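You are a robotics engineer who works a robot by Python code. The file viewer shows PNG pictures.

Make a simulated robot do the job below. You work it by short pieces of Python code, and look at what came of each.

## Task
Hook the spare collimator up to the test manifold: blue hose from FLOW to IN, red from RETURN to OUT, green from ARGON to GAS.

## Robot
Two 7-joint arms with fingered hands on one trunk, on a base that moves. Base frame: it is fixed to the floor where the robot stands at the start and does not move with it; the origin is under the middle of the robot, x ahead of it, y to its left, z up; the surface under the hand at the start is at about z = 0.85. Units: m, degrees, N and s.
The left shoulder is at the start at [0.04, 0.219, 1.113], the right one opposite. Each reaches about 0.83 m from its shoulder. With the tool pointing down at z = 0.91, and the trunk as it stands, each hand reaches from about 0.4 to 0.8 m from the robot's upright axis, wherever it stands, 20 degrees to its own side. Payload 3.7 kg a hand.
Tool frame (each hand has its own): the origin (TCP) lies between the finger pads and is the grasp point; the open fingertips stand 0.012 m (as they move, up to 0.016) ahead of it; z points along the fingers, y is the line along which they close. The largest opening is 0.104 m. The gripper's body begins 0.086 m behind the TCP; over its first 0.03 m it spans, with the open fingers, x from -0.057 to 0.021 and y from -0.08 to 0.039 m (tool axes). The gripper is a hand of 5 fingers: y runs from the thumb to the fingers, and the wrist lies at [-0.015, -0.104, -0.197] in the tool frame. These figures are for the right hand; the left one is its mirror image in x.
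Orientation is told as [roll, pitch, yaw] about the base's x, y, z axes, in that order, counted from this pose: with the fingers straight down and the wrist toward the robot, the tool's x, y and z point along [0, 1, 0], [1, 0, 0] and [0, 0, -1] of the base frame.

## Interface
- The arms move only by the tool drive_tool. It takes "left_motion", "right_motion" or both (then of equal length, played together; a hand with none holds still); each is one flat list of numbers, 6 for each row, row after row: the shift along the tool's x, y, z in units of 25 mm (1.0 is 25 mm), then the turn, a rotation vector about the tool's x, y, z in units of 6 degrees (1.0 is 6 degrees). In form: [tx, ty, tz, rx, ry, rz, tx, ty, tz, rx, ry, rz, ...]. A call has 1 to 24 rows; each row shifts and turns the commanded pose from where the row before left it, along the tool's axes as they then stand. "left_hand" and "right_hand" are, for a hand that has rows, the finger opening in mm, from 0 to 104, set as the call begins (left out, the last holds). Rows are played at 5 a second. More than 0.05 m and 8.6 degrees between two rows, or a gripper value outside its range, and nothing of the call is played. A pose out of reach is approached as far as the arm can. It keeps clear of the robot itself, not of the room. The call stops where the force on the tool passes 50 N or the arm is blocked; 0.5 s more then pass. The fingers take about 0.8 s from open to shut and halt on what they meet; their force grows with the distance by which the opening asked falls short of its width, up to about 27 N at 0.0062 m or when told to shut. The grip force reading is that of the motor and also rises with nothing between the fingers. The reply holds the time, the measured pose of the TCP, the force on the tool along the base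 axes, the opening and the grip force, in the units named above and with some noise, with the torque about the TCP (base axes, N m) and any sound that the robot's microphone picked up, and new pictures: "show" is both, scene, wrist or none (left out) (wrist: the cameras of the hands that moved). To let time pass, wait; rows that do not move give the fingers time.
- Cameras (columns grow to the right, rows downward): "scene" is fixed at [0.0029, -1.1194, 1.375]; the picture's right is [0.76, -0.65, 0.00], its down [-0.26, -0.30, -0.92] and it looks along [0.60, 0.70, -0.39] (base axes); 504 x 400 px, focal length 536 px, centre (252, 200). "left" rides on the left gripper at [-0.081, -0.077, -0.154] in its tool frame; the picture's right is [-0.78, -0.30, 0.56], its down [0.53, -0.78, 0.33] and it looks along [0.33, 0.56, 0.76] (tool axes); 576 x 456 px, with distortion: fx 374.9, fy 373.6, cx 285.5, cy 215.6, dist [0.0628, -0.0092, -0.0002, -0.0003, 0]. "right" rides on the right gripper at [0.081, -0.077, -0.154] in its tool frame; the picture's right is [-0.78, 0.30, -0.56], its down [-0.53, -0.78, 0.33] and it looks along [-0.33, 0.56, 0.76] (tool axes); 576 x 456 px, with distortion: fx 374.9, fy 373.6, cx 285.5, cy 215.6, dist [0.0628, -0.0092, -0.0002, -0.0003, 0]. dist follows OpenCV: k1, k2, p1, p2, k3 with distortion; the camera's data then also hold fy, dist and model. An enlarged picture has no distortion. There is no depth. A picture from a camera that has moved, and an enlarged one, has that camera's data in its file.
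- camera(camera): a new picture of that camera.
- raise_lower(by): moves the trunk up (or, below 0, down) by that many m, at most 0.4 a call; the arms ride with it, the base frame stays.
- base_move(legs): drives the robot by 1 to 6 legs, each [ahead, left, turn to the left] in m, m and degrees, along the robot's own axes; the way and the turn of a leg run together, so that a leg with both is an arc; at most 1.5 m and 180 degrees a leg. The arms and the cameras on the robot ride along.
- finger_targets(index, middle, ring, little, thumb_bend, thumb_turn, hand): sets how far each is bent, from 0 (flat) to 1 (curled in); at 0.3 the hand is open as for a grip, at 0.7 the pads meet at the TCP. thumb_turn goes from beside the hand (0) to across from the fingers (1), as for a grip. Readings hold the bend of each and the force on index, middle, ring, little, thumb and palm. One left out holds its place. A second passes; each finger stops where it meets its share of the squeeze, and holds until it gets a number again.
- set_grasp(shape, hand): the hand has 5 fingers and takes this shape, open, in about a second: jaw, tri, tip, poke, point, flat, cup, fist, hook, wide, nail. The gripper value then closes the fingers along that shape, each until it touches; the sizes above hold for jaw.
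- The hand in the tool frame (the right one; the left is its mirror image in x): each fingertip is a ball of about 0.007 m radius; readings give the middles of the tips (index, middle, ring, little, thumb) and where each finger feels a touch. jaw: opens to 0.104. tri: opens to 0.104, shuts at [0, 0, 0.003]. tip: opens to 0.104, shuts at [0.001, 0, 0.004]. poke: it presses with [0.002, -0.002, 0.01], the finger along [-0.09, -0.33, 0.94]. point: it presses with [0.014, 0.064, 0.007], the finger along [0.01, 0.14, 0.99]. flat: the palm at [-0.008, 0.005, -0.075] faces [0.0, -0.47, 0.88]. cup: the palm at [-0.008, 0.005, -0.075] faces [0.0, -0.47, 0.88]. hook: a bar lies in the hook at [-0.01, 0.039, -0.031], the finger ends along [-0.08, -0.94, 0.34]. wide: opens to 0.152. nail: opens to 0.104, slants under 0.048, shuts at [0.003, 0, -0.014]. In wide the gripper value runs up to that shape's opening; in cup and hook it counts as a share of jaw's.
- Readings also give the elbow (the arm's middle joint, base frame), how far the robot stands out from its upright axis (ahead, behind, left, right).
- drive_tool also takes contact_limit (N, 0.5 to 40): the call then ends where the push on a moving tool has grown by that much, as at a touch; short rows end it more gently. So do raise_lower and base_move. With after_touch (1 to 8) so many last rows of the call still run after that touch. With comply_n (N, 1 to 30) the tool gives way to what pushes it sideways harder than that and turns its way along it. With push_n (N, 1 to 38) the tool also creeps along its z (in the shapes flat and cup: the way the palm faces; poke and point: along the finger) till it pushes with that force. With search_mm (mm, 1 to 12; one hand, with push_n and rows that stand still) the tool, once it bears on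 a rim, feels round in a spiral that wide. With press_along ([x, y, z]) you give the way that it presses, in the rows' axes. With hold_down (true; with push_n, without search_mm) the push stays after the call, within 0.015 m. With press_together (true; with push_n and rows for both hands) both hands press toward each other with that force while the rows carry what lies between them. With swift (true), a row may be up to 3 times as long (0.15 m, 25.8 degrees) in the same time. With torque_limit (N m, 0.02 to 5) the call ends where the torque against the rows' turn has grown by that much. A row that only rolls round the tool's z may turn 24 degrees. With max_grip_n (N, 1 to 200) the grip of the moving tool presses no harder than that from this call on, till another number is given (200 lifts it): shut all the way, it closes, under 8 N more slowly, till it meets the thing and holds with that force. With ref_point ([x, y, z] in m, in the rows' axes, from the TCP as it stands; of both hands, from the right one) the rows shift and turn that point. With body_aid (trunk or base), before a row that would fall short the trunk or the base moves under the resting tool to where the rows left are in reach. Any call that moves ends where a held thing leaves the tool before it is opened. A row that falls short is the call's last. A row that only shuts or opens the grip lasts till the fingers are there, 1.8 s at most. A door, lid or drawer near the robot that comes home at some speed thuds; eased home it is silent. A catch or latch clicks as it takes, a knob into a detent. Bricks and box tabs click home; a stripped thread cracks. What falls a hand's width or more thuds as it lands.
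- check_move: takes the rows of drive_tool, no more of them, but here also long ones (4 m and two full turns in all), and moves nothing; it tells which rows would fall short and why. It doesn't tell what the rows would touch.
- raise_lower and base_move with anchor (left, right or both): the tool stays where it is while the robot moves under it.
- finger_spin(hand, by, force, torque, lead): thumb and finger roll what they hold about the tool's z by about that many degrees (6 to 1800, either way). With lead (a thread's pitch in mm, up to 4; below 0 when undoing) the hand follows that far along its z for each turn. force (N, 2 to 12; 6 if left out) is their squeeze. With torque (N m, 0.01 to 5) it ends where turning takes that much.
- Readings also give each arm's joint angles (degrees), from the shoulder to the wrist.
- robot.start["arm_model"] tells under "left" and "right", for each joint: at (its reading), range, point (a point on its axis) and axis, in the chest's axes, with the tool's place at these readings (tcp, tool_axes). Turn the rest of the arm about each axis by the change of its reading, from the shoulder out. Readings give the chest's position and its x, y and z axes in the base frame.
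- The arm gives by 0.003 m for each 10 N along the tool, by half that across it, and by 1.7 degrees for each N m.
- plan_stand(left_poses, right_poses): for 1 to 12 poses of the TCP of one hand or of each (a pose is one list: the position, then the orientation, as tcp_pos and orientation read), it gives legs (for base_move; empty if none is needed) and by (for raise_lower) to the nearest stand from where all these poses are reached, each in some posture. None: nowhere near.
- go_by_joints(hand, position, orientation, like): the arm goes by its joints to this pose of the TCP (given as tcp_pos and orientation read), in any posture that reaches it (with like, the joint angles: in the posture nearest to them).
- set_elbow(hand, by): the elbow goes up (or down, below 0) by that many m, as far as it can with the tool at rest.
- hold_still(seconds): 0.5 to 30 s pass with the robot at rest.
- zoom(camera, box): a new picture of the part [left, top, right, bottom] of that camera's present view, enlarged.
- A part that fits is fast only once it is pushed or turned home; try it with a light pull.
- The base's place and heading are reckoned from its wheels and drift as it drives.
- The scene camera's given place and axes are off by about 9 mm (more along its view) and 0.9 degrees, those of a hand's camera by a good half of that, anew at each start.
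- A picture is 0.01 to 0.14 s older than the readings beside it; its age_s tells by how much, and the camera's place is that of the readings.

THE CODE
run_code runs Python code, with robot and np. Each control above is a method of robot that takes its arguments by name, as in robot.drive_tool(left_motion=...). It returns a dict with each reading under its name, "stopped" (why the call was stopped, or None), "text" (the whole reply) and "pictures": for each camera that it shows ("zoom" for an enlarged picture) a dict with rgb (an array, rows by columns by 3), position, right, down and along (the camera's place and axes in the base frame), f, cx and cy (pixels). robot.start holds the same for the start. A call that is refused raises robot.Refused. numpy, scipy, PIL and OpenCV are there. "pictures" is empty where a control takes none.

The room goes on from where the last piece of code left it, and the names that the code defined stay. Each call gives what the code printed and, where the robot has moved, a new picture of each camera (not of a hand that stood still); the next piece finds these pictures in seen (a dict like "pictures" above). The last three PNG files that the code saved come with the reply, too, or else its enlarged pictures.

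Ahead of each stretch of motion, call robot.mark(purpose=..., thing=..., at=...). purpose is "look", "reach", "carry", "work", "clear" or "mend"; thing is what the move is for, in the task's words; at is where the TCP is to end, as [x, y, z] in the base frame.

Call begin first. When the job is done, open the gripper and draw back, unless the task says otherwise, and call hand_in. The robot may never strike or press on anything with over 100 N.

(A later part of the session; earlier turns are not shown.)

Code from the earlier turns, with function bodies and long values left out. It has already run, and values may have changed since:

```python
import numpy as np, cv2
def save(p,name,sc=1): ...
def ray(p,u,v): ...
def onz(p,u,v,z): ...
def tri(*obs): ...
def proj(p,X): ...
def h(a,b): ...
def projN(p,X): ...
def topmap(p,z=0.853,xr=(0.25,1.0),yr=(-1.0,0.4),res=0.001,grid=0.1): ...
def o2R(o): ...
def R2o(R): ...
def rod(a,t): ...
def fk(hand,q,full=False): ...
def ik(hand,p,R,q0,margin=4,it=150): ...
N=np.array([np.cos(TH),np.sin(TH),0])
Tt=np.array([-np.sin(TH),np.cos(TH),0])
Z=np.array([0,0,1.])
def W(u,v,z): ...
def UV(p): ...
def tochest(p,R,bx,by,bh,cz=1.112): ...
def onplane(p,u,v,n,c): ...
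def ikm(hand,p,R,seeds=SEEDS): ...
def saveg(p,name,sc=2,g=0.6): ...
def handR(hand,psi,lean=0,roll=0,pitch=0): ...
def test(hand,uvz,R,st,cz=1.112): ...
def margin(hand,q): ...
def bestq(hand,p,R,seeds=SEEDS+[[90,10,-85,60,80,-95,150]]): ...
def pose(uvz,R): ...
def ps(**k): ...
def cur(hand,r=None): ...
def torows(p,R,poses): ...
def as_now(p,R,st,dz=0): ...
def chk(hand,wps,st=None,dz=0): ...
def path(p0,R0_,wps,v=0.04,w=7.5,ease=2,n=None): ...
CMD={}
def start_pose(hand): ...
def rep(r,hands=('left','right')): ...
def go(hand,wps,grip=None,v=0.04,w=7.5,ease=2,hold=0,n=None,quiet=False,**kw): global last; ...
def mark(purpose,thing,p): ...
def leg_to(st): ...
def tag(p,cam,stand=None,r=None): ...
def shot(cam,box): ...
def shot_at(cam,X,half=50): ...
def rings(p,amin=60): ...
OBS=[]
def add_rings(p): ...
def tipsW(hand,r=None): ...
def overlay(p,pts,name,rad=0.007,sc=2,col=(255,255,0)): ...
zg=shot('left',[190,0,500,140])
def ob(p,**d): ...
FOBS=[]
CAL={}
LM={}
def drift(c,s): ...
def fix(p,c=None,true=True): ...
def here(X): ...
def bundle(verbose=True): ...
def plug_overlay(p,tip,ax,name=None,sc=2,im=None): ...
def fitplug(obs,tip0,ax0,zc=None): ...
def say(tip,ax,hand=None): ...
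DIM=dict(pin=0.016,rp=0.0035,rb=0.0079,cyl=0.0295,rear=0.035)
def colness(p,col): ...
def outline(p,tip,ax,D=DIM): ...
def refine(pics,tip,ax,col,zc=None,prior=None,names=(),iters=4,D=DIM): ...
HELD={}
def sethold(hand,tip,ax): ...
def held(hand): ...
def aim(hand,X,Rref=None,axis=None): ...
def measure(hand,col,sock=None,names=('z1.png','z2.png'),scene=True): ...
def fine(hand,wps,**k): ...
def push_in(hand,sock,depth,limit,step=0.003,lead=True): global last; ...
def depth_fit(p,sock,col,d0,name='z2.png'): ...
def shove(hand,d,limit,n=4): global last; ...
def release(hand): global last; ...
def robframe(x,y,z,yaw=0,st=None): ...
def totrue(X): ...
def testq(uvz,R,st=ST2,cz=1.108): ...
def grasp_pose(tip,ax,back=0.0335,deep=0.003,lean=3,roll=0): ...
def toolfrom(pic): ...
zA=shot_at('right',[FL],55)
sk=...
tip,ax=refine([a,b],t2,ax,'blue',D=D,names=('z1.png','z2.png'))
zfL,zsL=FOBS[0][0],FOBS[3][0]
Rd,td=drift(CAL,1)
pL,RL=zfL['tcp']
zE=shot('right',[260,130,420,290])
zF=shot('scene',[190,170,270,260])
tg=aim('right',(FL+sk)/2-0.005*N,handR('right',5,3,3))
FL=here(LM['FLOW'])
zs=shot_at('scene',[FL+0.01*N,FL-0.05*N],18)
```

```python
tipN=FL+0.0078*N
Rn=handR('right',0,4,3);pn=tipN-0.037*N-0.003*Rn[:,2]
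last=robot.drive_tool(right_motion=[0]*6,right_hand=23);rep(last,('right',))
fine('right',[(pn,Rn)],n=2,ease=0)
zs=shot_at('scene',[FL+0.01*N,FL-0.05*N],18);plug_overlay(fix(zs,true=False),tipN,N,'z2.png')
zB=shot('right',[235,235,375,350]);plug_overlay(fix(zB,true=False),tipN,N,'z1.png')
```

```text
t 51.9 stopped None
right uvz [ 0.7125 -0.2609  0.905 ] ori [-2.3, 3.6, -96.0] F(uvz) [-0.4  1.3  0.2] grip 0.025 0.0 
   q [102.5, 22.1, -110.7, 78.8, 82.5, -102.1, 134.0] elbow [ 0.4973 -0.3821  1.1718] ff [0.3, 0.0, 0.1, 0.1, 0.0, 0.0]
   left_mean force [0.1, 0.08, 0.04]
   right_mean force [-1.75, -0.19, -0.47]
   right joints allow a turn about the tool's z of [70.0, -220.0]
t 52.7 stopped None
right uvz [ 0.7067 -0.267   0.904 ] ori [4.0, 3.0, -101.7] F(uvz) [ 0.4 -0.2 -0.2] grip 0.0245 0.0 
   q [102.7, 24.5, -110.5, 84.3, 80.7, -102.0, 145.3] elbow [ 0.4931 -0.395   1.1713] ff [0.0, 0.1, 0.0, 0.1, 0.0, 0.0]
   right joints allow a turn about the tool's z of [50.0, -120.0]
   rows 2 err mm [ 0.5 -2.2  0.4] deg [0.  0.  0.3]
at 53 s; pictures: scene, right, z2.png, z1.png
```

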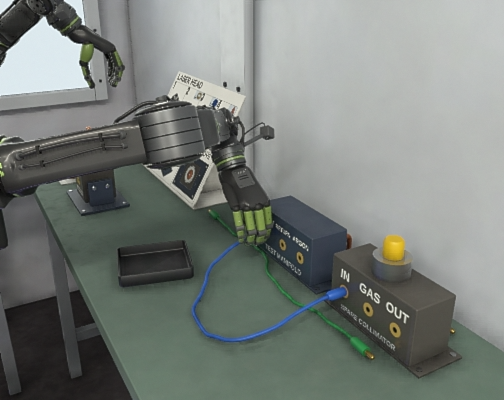

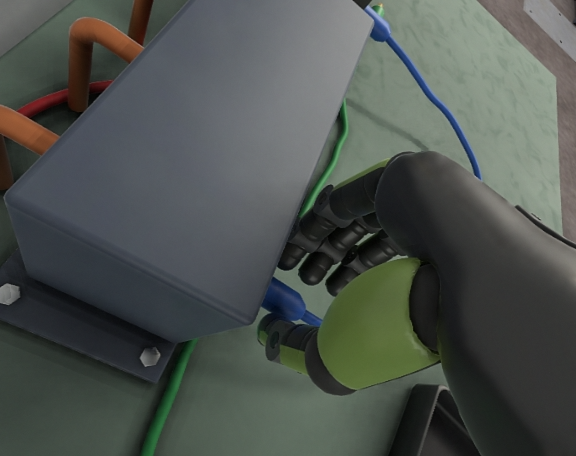

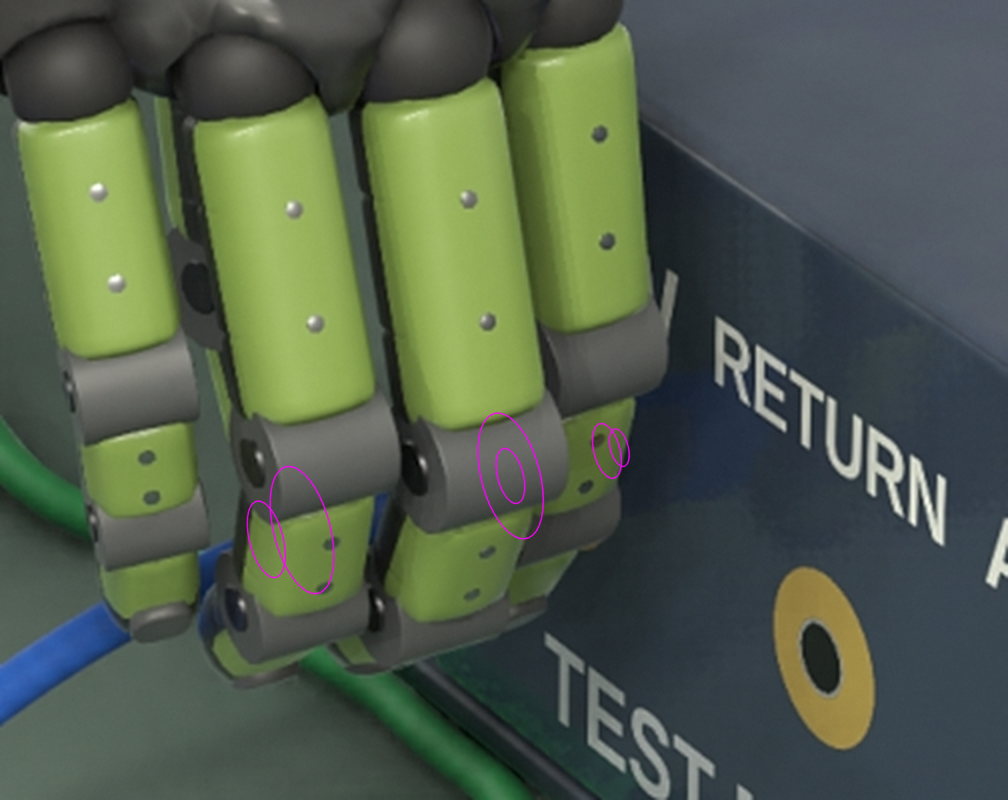

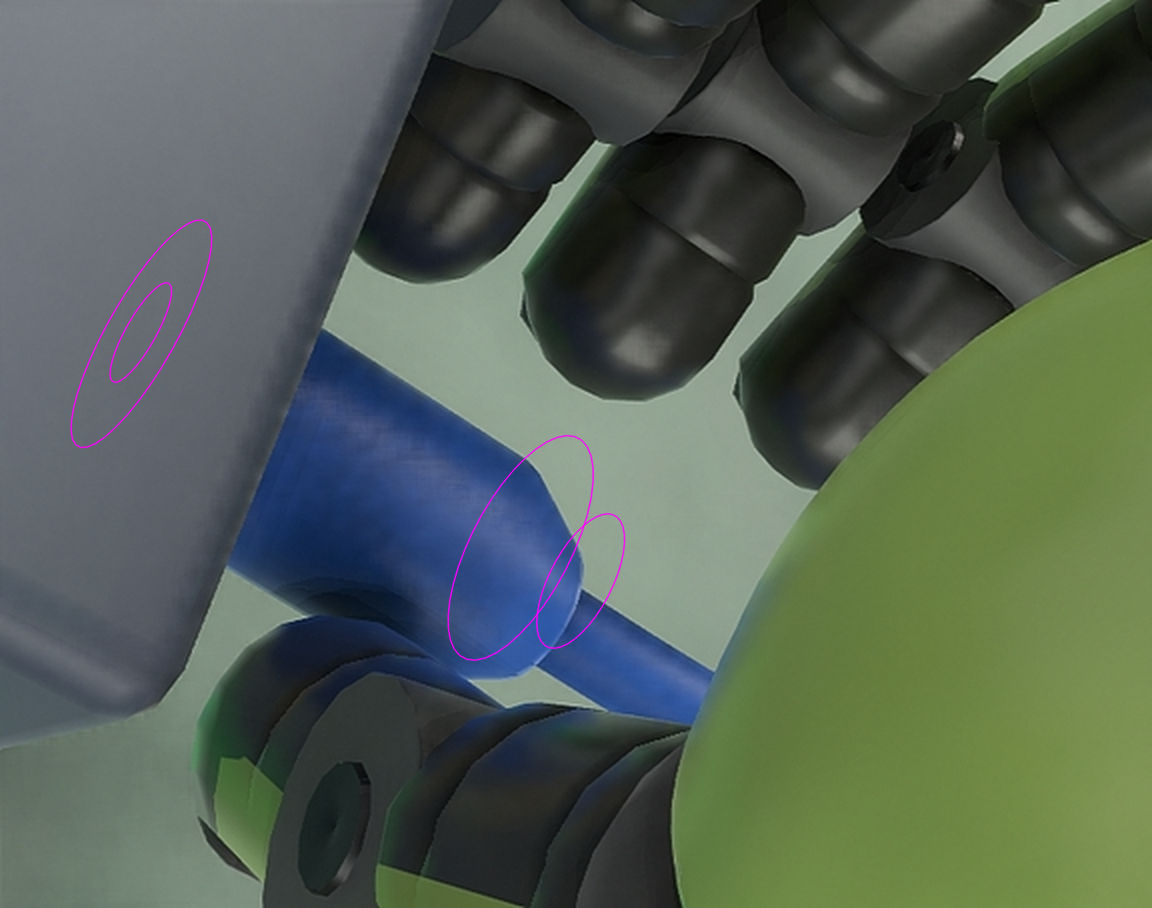

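```python
p,R=cur('right')
last=robot.drive_tool(right_motion=torows(p,R,[(p+0.003*Tt+0.002*N,R)]*5),right_hand=0);rep(last,('right',));print(last['right_fingertips'])
if last['right_finger forces'][4]<12:
    last=robot.hold_still(seconds=0.5);rep(last,('right',))
zB=shot('right',[235,235,375,350]);plug_overlay(fix(zB,true=False),tipN+0.0015*N,N,'z1.png')
```

```text
t 54.2 stopped None
right uvz [ 0.7084 -0.2634  0.9047] ori [3.9, 3.0, -101.7] F(uvz) [-4.5 -1.6  1.9] grip 0.0092 26.9 
   q [102.5, 23.7, -110.4, 83.3, 80.8, -102.2, 145.0] elbow [ 0.4924 -0.3887  1.1688] ff [15.7, 6.5, 0.0, 0.0, 19.9, 0.1]
   left_mean force [-0.17, -0.26, 0.15]
   right_mean force [-0.23, -0.46, 0.77]
   right_touch [[0.0073, 0.0081, 0.004], [-0.0093, 0.0086, 0.0045], None, None, [-0.0002, -0.0065, 0.0038]]
   right joints allow a turn about the tool's z of [50.0, -120.0]
[[0.0062, 0.0123, 0.0035], [-0.0106, 0.013, 0.0041], [-0.028, 0.0079, 0.0002], [-0.0424, 0.0089, -0.0124], [0.0001, -0.0101, 0.0026]]
at 54 s; pictures: scene, right, z1.png
```

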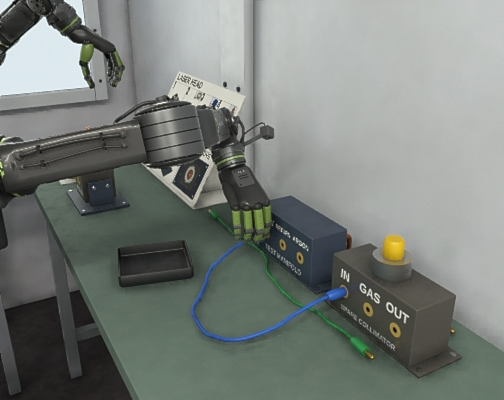

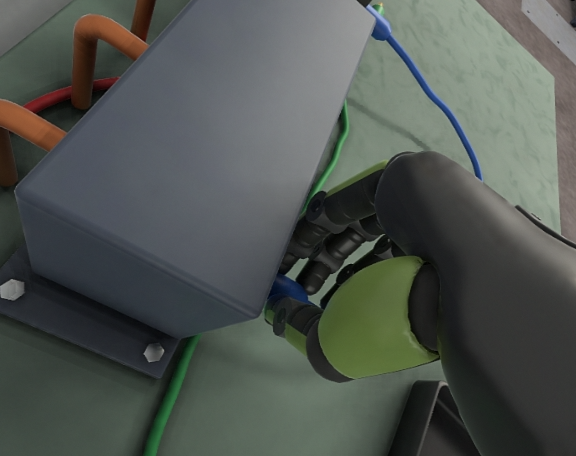

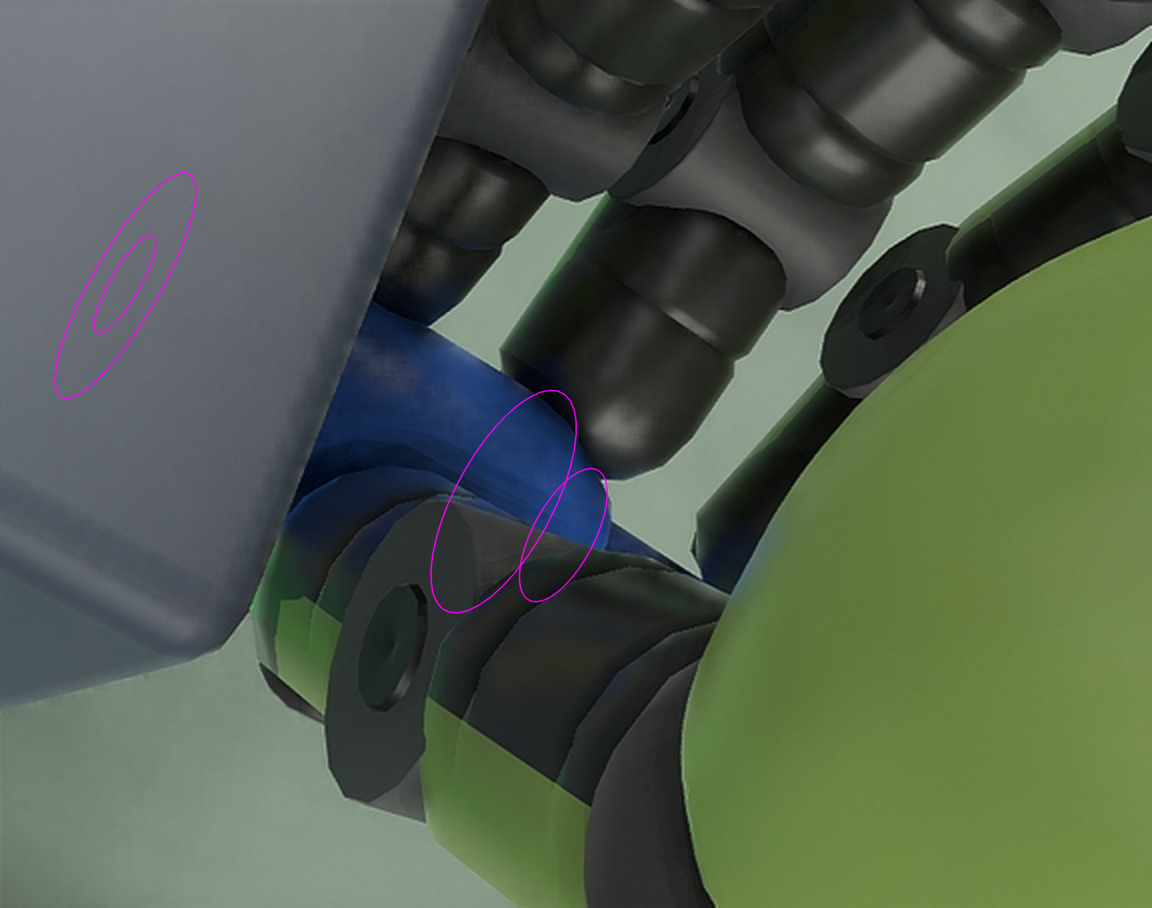

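```python
shove('right',0.014,18,n=6)
zB=shot('right',[235,235,375,350]);plug_overlay(fix(zB,true=False),FL+0.016*N,N,'z1.png')
```

```text
t 56.0 stopped None
right uvz [ 0.7163 -0.2634  0.9048] ori [3.4, 2.7, -102.2] F(uvz) [-12.9  -1.6   5. ] grip 0.0067 27.1 
   q [101.8, 22.3, -110.3, 79.4, 80.7, -102.3, 142.9] elbow [ 0.4967 -0.3818  1.1666] ff [15.0, 9.4, 0.0, 0.0, 20.6, 0.0]
   right_touch [[0.001, 0.0089, 0.0051], [-0.0109, 0.0089, 0.0048], None, None, [-0.006, -0.0044, 0.0042]]
   right joints allow a turn about the tool's z of [50.0, -120.0]
at 56 s; pictures: scene, right, z1.png
```

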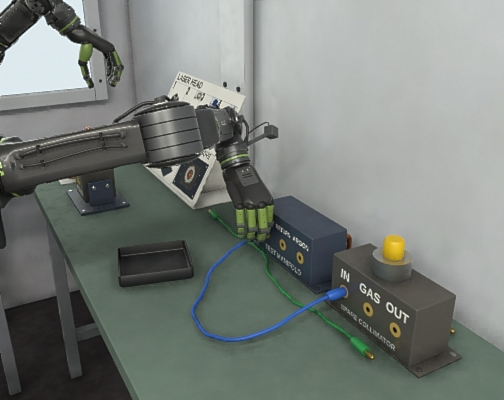

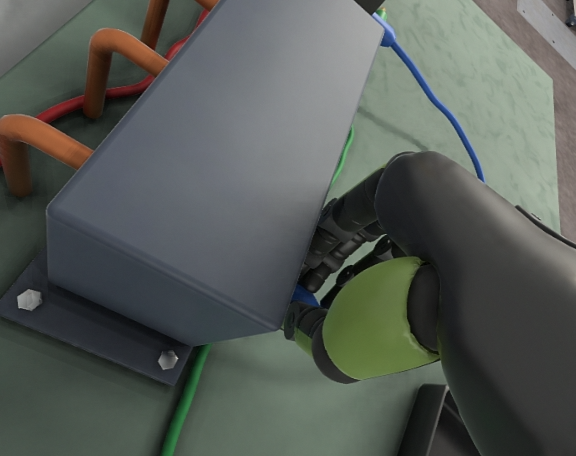

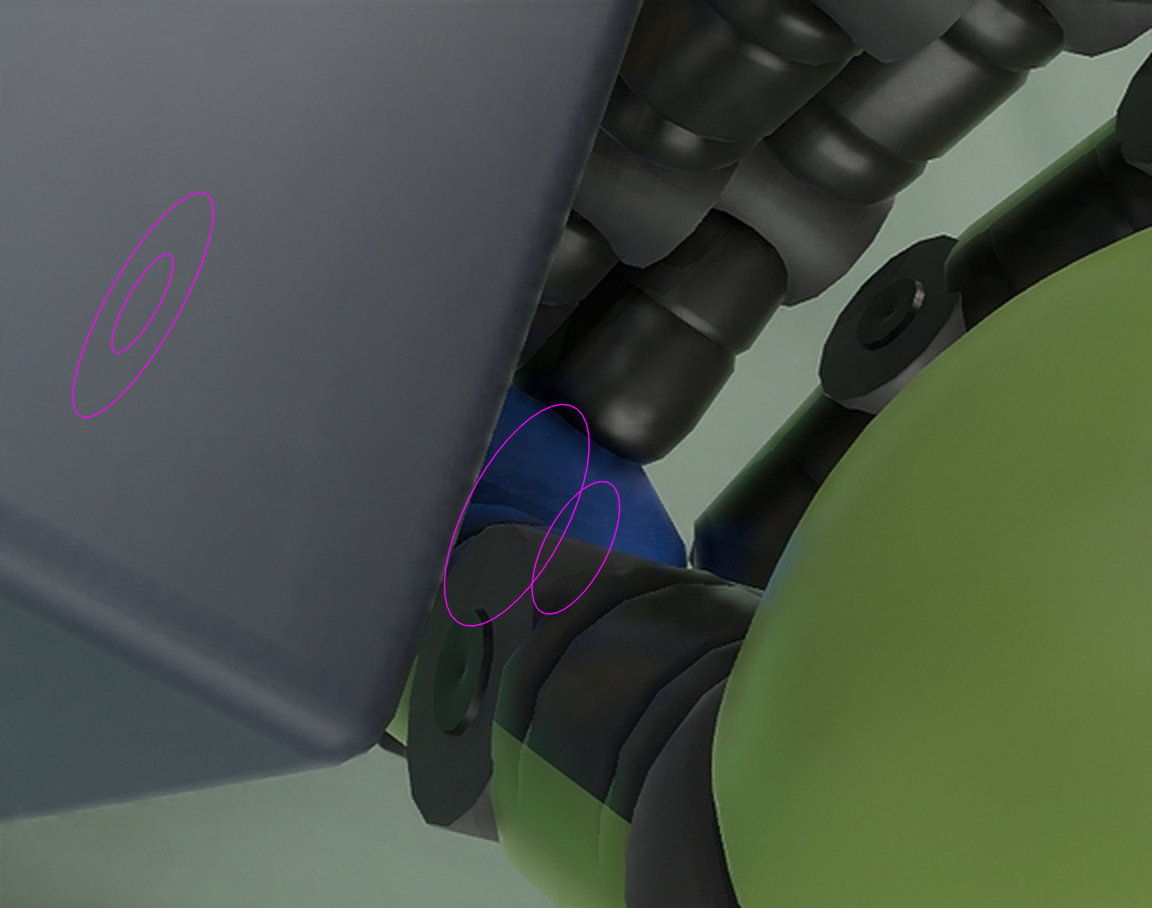

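```python
p,R=cur('right')
pl=[(p+0.0012*Z-0.0004*Tt+0.001*N,R)]+[(p+0.0012*Z-0.0004*Tt+d*N,R) for d in (0.003,0.005,0.007,0.009)]
last=robot.drive_tool(right_motion=torows(p,R,pl),contact_limit=14);rep(last,('right',))
zB=shot('right',[235,235,375,350]);plug_overlay(fix(zB,true=False),FL+0.016*N,N,'z1.png')
```

```text
t 57.4 stopped None
right uvz [ 0.7196 -0.2659  0.9081] ori [2.9, 2.8, -102.2] F(uvz) [-22.3  -1.6   4.7] grip 0.0028 4.9 
   q [101.6, 21.6, -110.1, 77.3, 80.8, -102.4, 141.2] elbow [ 0.4983 -0.3798  1.1667] ff [5.5, 4.1, 11.4, 0.0, 7.2, 0.0]
   right_touch [[0.0056, 0.0073, 0.006], [-0.0117, 0.0078, 0.0067], [-0.0249, 0.0035, 0.0088], None, [-0.0056, -0.0057, 0.0068]]
   right joints allow a turn about the tool's z of [60.0, -120.0]
at 57 s; pictures: scene, right, z1.png
```

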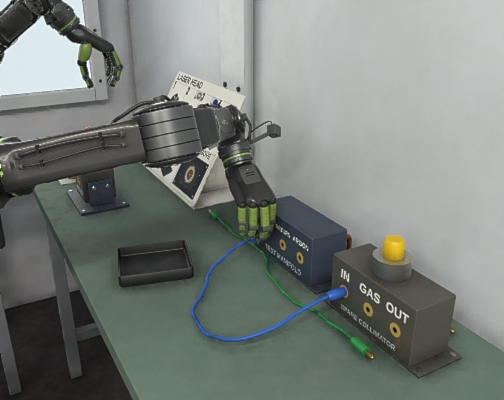

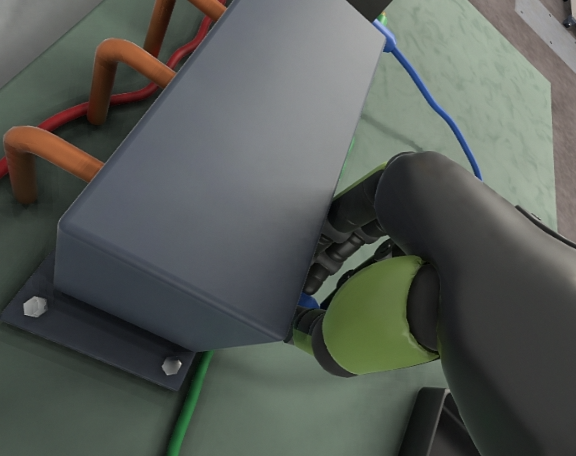

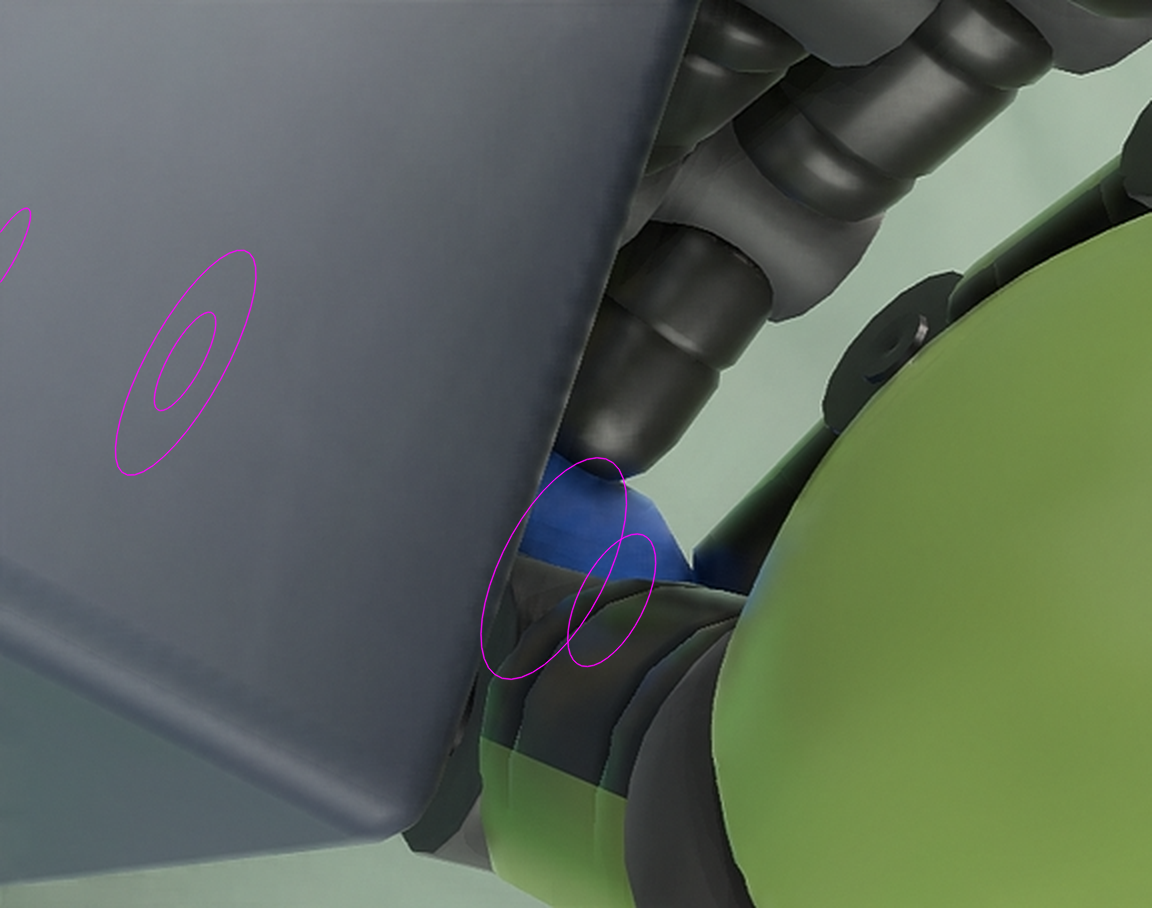

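```python
mark('mend','blue hose plug, stuck short of home in FLOW',FL-0.03*N+0.003*Z)
p,R=cur('right')
last=robot.drive_tool(right_motion=torows(p,R,[(p-0.005*N,R),(p-0.009*N,R)]));rep(last,('right',))
p,R=cur('right')
last=robot.drive_tool(right_motion=torows(p,R,[(p,R),(p,R),(p-0.003*N,R),(p-0.005*N,R)]),right_hand=26);rep(last,('right',))
zB=shot('right',[235,235,375,350]);plug_overlay(fix(zB,true=False),FL+0.0114*N,N,'z1.png')
zs=shot_at('scene',[FL+0.01*N,FL-0.07*N],18);plug_overlay(fix(zs,true=False),FL+0.0114*N,N,'z2.png')
```

```text
t 58.1 stopped None
right uvz [ 0.7176 -0.2654  0.9074] ori [3.6, 2.9, -102.1] F(uvz) [-8.6 -1.4  4.6] grip 0.0033 5.0 
   q [102.0, 22.7, -109.9, 79.6, 80.5, -102.5, 142.6] elbow [ 0.4987 -0.3819  1.1724] ff [5.0, 3.5, 2.1, 0.0, 7.4, 0.0]
   right_touch [[0.0057, 0.0071, 0.007], [-0.0112, 0.008, 0.0073], [-0.0251, 0.0034, 0.0078], None, [-0.0047, -0.0075, 0.0055]]
   right joints allow a turn about the tool's z of [50.0, -120.0]
t 61.5 stopped None
right uvz [ 0.7153 -0.2656  0.9063] ori [4.1, 3.0, -102.3] F(uvz) [-0.1  0.2  0.5] grip 0.0262 0.1 
   q [102.0, 23.2, -109.7, 81.2, 80.1, -102.4, 144.0] elbow [ 0.4968 -0.3851  1.1691] ff [0.0, 0.0, 0.0, 0.0, 0.0, 0.0]
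   right joints allow a turn about the tool's z of [50.0, -120.0]
at 61 s; pictures: scene, right, left, z1.png, z2.png
```

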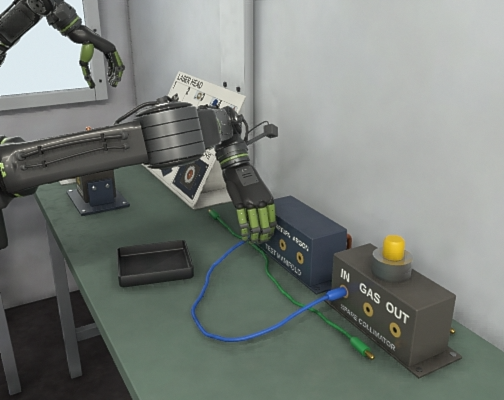

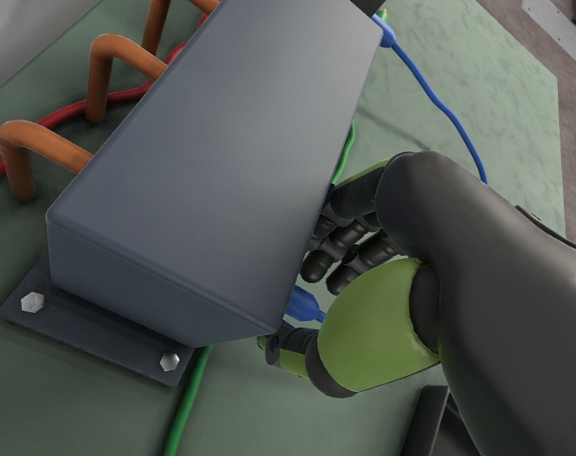

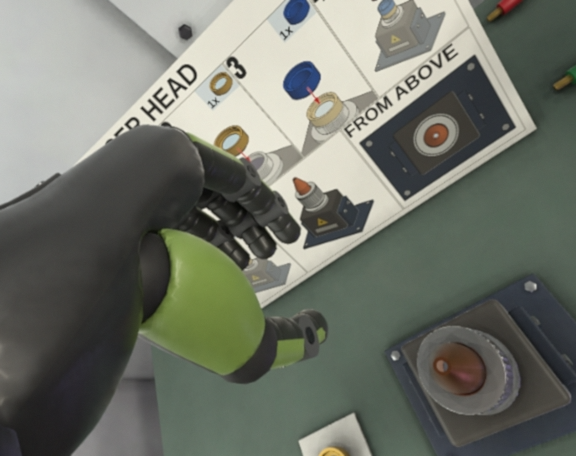

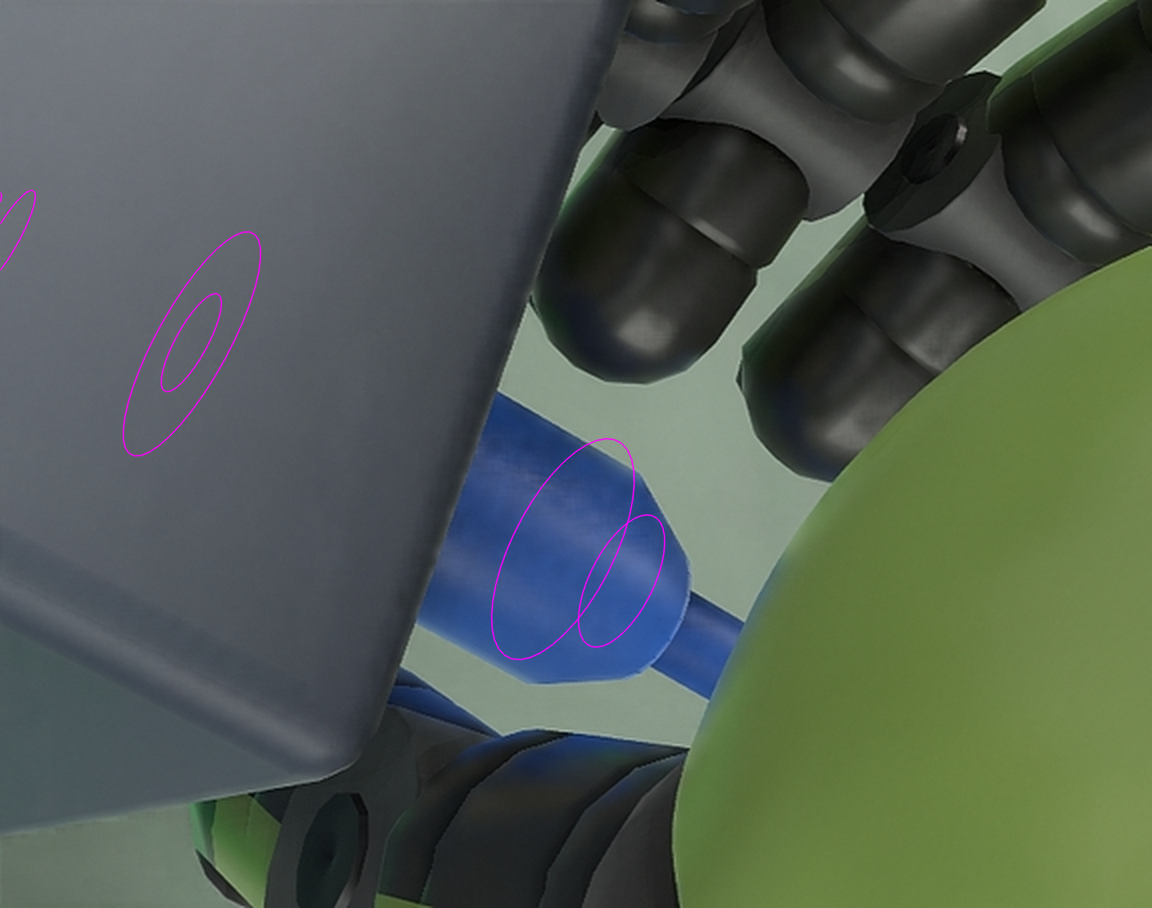

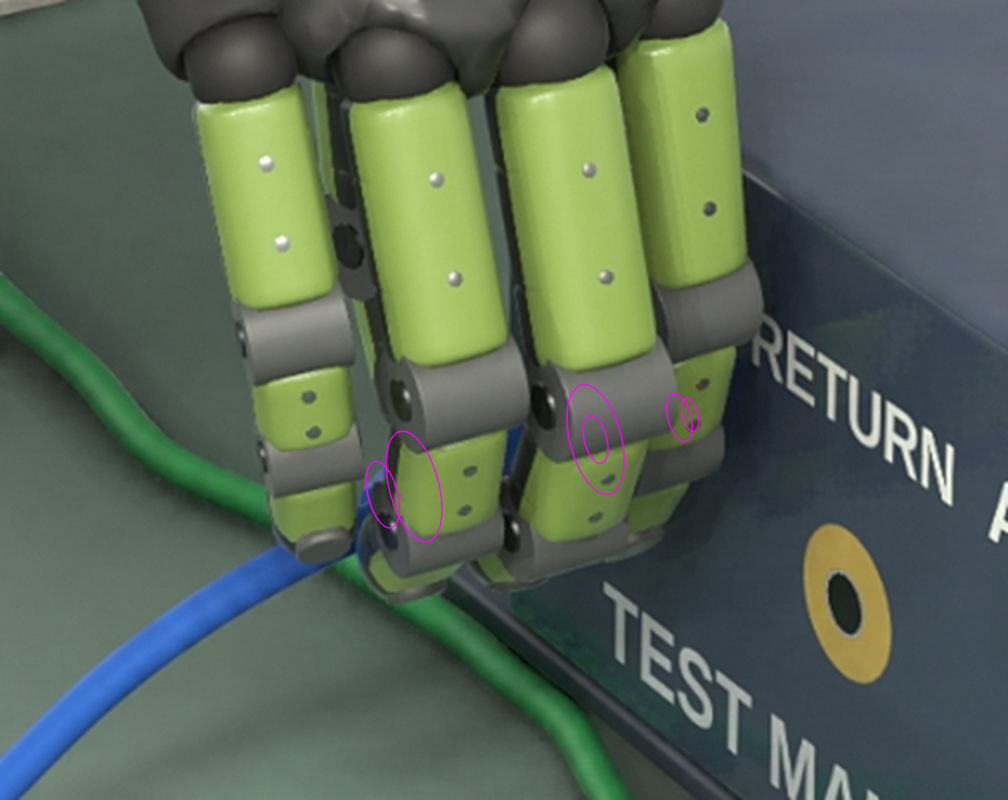

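```python
Rn=handR('right',-6,3,3);pn=W(0.7075,-0.2642,0.9022)
fine('right',[(pn,Rn)],n=3,ease=0)
zB=shot('right',[235,235,375,350]);plug_overlay(fix(zB,true=False),FL+0.009*N,N,'z1.png')
```

```text
t 62.6 stopped None
right uvz [ 0.7089 -0.264   0.9018] ori [3.0, 2.9, -107.8] F(uvz) [-0.5 -0.9  0.1] grip 0.0262 0.0 
   q [100.8, 22.2, -109.1, 79.1, 82.4, -104.9, 147.9] elbow [ 0.498  -0.3789  1.1659] ff [0.0, 0.1, 0.0, 0.0, 0.1, 0.0]
   right joints allow a turn about the tool's z of [40.0, -290.0]
   rows 3 err mm [ 1.4  0.2 -0.4] deg [-0.1  0.   0.2]
at 63 s; pictures: scene, right, z1.png
```

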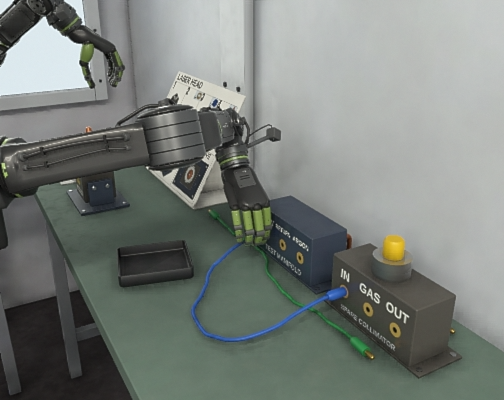

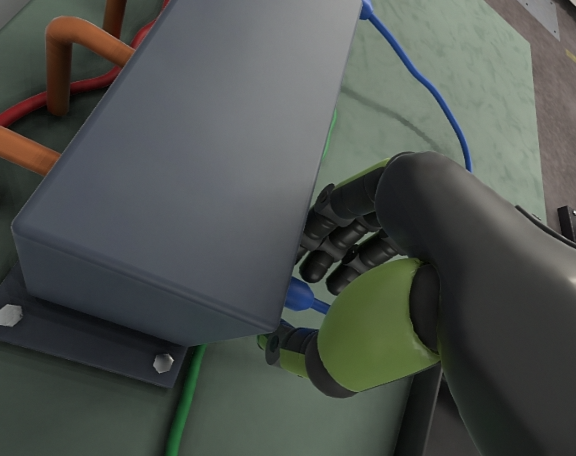

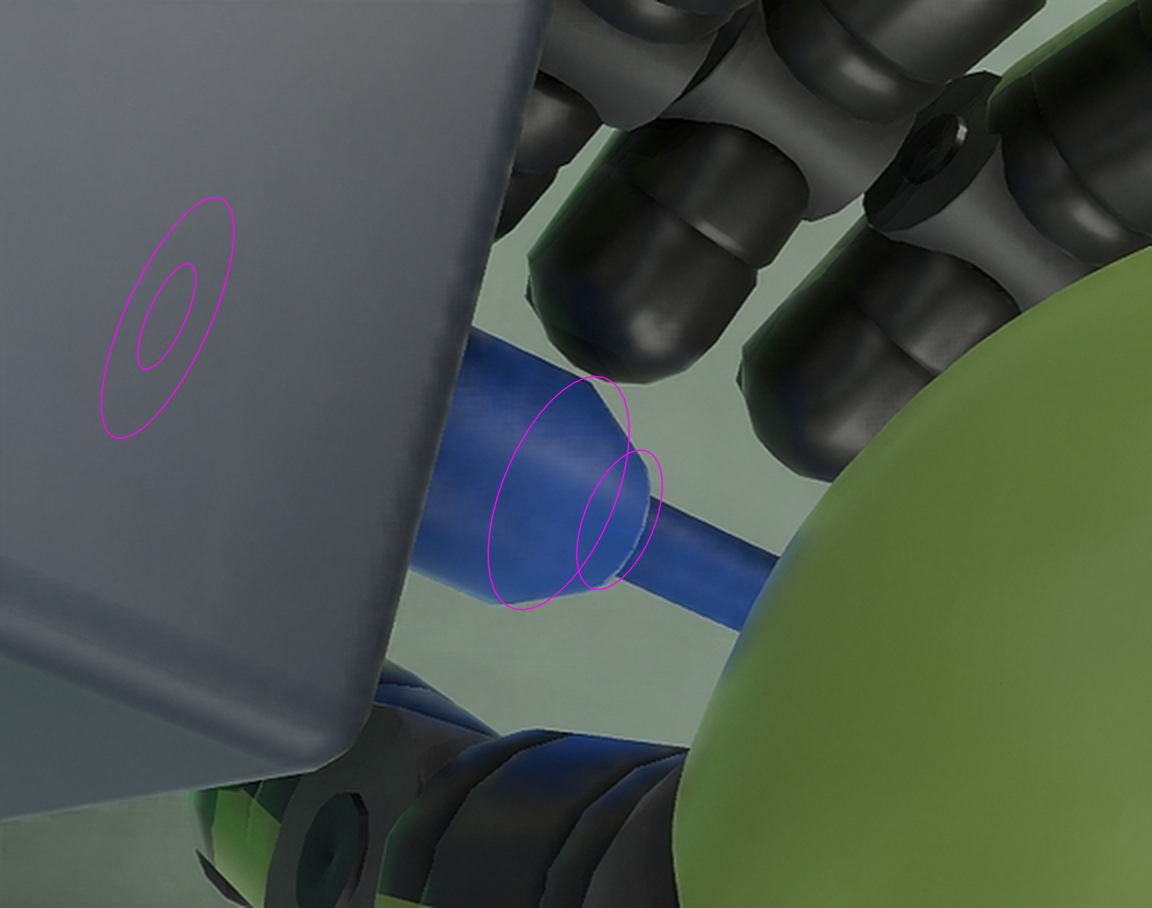

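```python
last=robot.drive_tool(right_motion=[0]*6*7,right_hand=0,comply_n=1.5);rep(last,('right',));print(last['right_fingertips'],last['right_wrist_torque'])
zB=shot('right',[235,235,375,350]);plug_overlay(fix(zB,true=False),FL+0.010*N,N,'z1.png')
```

```text
t 64.9 stopped None
right uvz [ 0.7057 -0.2639  0.9017] ori [3.0, 2.9, -107.5] F(uvz) [-0.4  1.7 -0.2] grip 0.0025 26.7 
   q [100.9, 22.6, -109.1, 79.9, 82.4, -104.9, 148.1] elbow [ 0.4994 -0.3828  1.1619] ff [16.3, 8.1, 0.1, 0.1, 28.1, 0.0]
   left_mean force [0.2, -0.1, -0.08]
   right_mean force [-1.87, -0.66, 0.27]
   right_touch [[0.0066, 0.0071, 0.0044], [-0.0093, 0.007, 0.0047], None, None, [0.0023, -0.0083, 0.0026]]
   right joints allow a turn about the tool's z of [40.0, -290.0]
[[0.0088, 0.0108, 0.0054], [-0.0108, 0.0106, 0.0056], [-0.028, 0.0052, 0.0002], [-0.0418, 0.0041, -0.0122], [0.0025, -0.0132, 0.0034]] [0.0, 0.0, 0.03]
at 65 s; pictures: scene, right, z1.png
```

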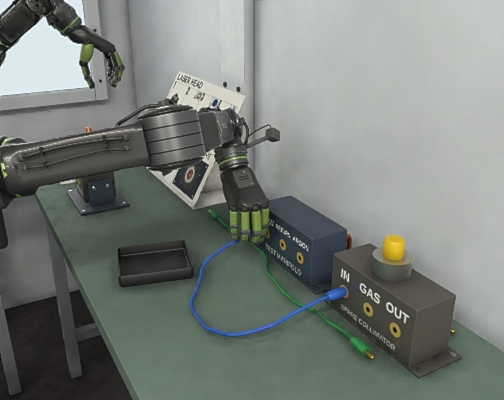

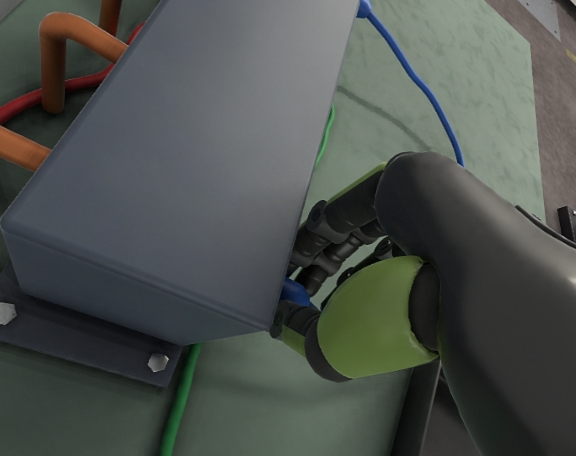

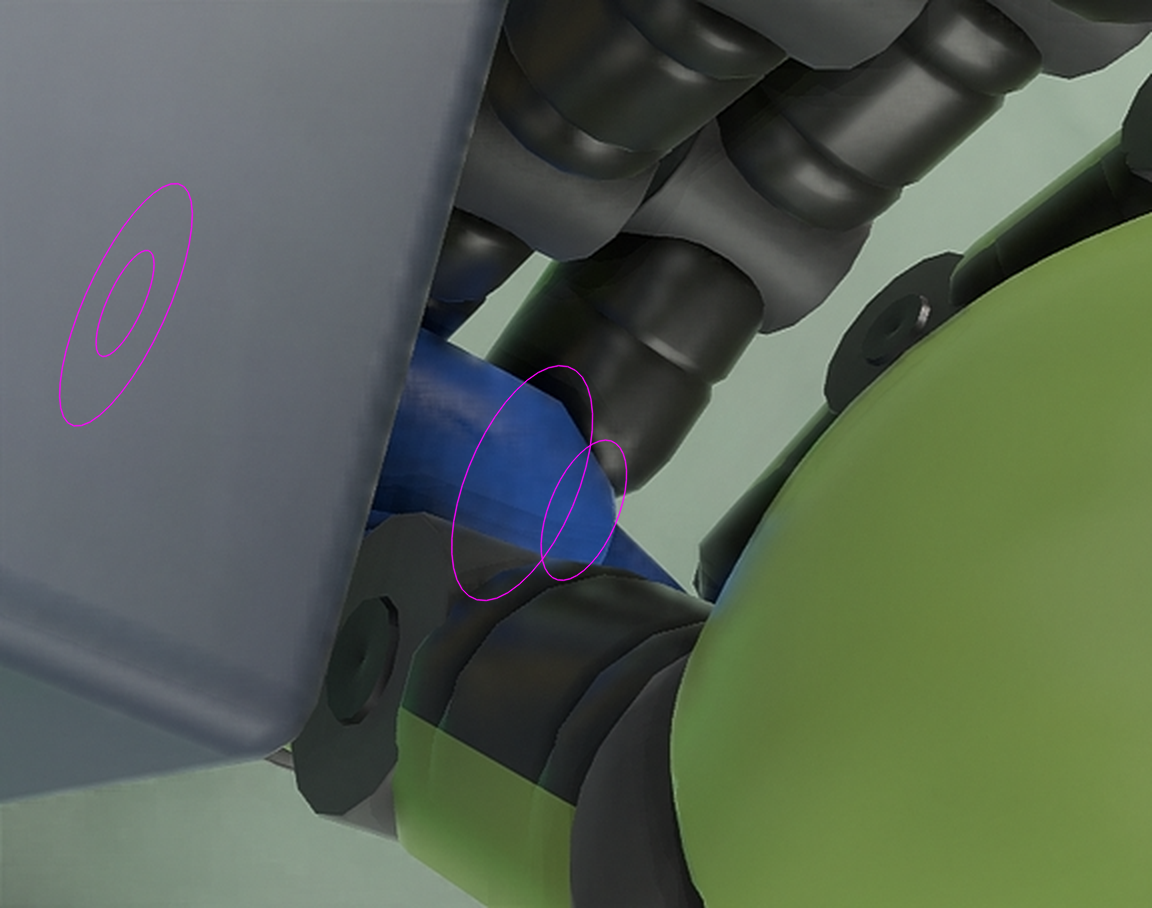

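```python
mark('work','blue hose plug, pushed into FLOW',FL-0.018*N)
def shove(hand,d,limit,n=4,**k):
    global last
    p,R=cur(hand)
    last=robot.drive_tool(**{hand+'_motion':torows(p,R,[(p+d*(i+1)/n*N,R) for i in range(n)])},contact_limit=limit,**k);CMD.pop(hand,None)
    rep(last,(hand,));print('torque',UV(last[hand+'_wrist_torque']),last[hand+'_fingertips'])
shove('right',0.018,22,n=7,comply_n=2)
zB=shot('right',[235,235,375,350]);plug_overlay(fix(zB,true=False),FL+0.016*N,N,'z1.png')
```

```text
t 66.8 stopped stopped in row 7 (right hand): the force on the tool changed by as much as was asked; the commanded pose now lies on the row's line, as far along as the tool got
right uvz [ 0.7115 -0.2655  0.9012] ori [1.7, 2.6, -107.7] F(uvz) [-8.6  0.1  3.9] grip 0.0027 26.9 
   q [100.2, 21.4, -108.7, 76.5, 82.5, -105.7, 145.5] elbow [ 0.4991 -0.3769  1.1605] ff [16.3, 10.6, 0.1, 0.1, 28.3, 0.0]
   right_touch [[0.0075, 0.0067, 0.0049], [-0.009, 0.0074, 0.0043], None, None, [0.0, -0.0079, 0.003]]
   right joints allow a turn about the tool's z of [50.0, -280.0]
   stopped in row 7 (right hand) the force on the tool changed by as much as was asked; the commanded pose now lies on the row's line, as far along as the tool got
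torque [-0.0356  0.0231  0.    ] [[0.008, 0.0097, 0.0054], [-0.0107, 0.0122, 0.006], [-0.028, 0.0052, 0.0002], [-0.0418, 0.0041, -0.0122], [-0.0002, -0.0132, 0.003]]
at 67 s; pictures: scene, right, z1.png
```

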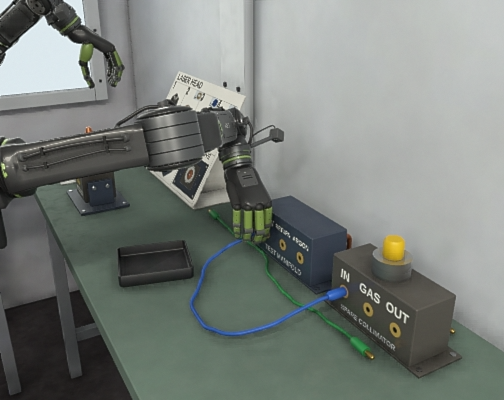

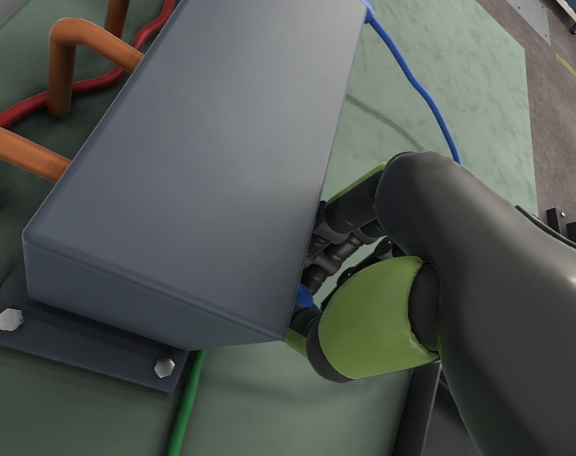

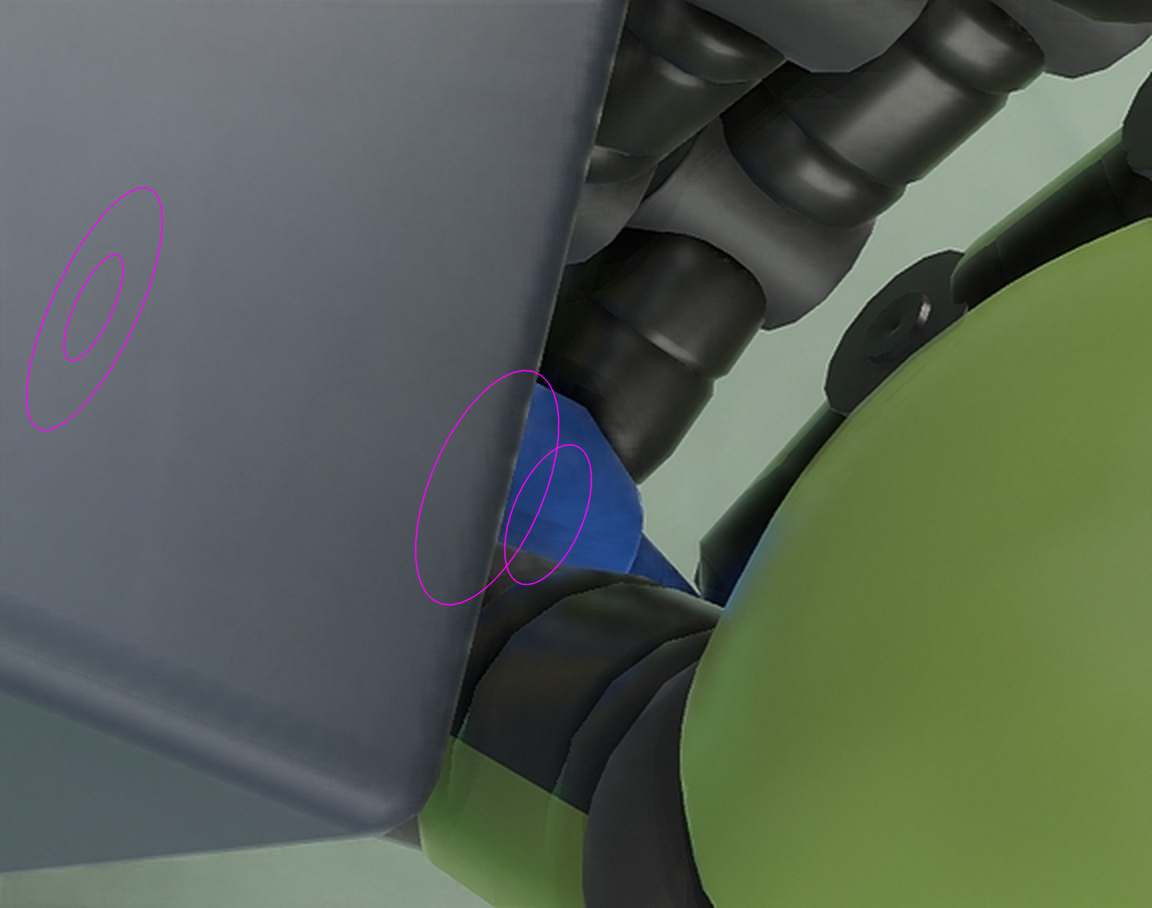

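```python
p,R=cur('right')
R2=rod(Tt,np.radians(1.0))@R
last=robot.drive_tool(right_motion=torows(p,R,[(p+0.002*Z,R2)]*4));rep(last,('right',));print(UV(last['right_mean force']),UV(last['right_wrist_torque']),last['right_fingertips'])
zs=shot_at('scene',[FL+0.01*N,FL-0.07*N],18);plug_overlay(fix(zs,true=False),FL+0.0114*N,N,'z2.png')
```

```text
t 68.3 stopped None
right uvz [ 0.7116 -0.2657  0.9017] ori [0.4, 2.6, -107.8] F(uvz) [-9.1  1.5  2.1] grip 0.0027 27.1 
   q [102.1, 20.3, -111.3, 74.9, 85.5, -104.8, 144.0] elbow [ 0.4976 -0.3695  1.1652] ff [16.0, 10.3, 0.1, 0.0, 28.5, 0.0]
   left_mean force [-0.16, 0.38, 0.39]
   right_mean force [-8.01, 2.54, 1.4]
   right_touch [[0.0066, 0.0067, 0.0047], [-0.0093, 0.0083, 0.0038], None, None, [0.0004, -0.0075, 0.0032]]
   right joints allow a turn about the tool's z of [60.0, -250.0]
[-8.3631  0.8191  1.4   ] [0.0092 0.0531 0.06  ] [[0.008, 0.0097, 0.0054], [-0.0107, 0.0122, 0.006], [-0.028, 0.0052, 0.0002], [-0.0418, 0.0041, -0.0122], [-0.0002, -0.0132, 0.003]]
at 68 s; pictures: scene, z2.png
```

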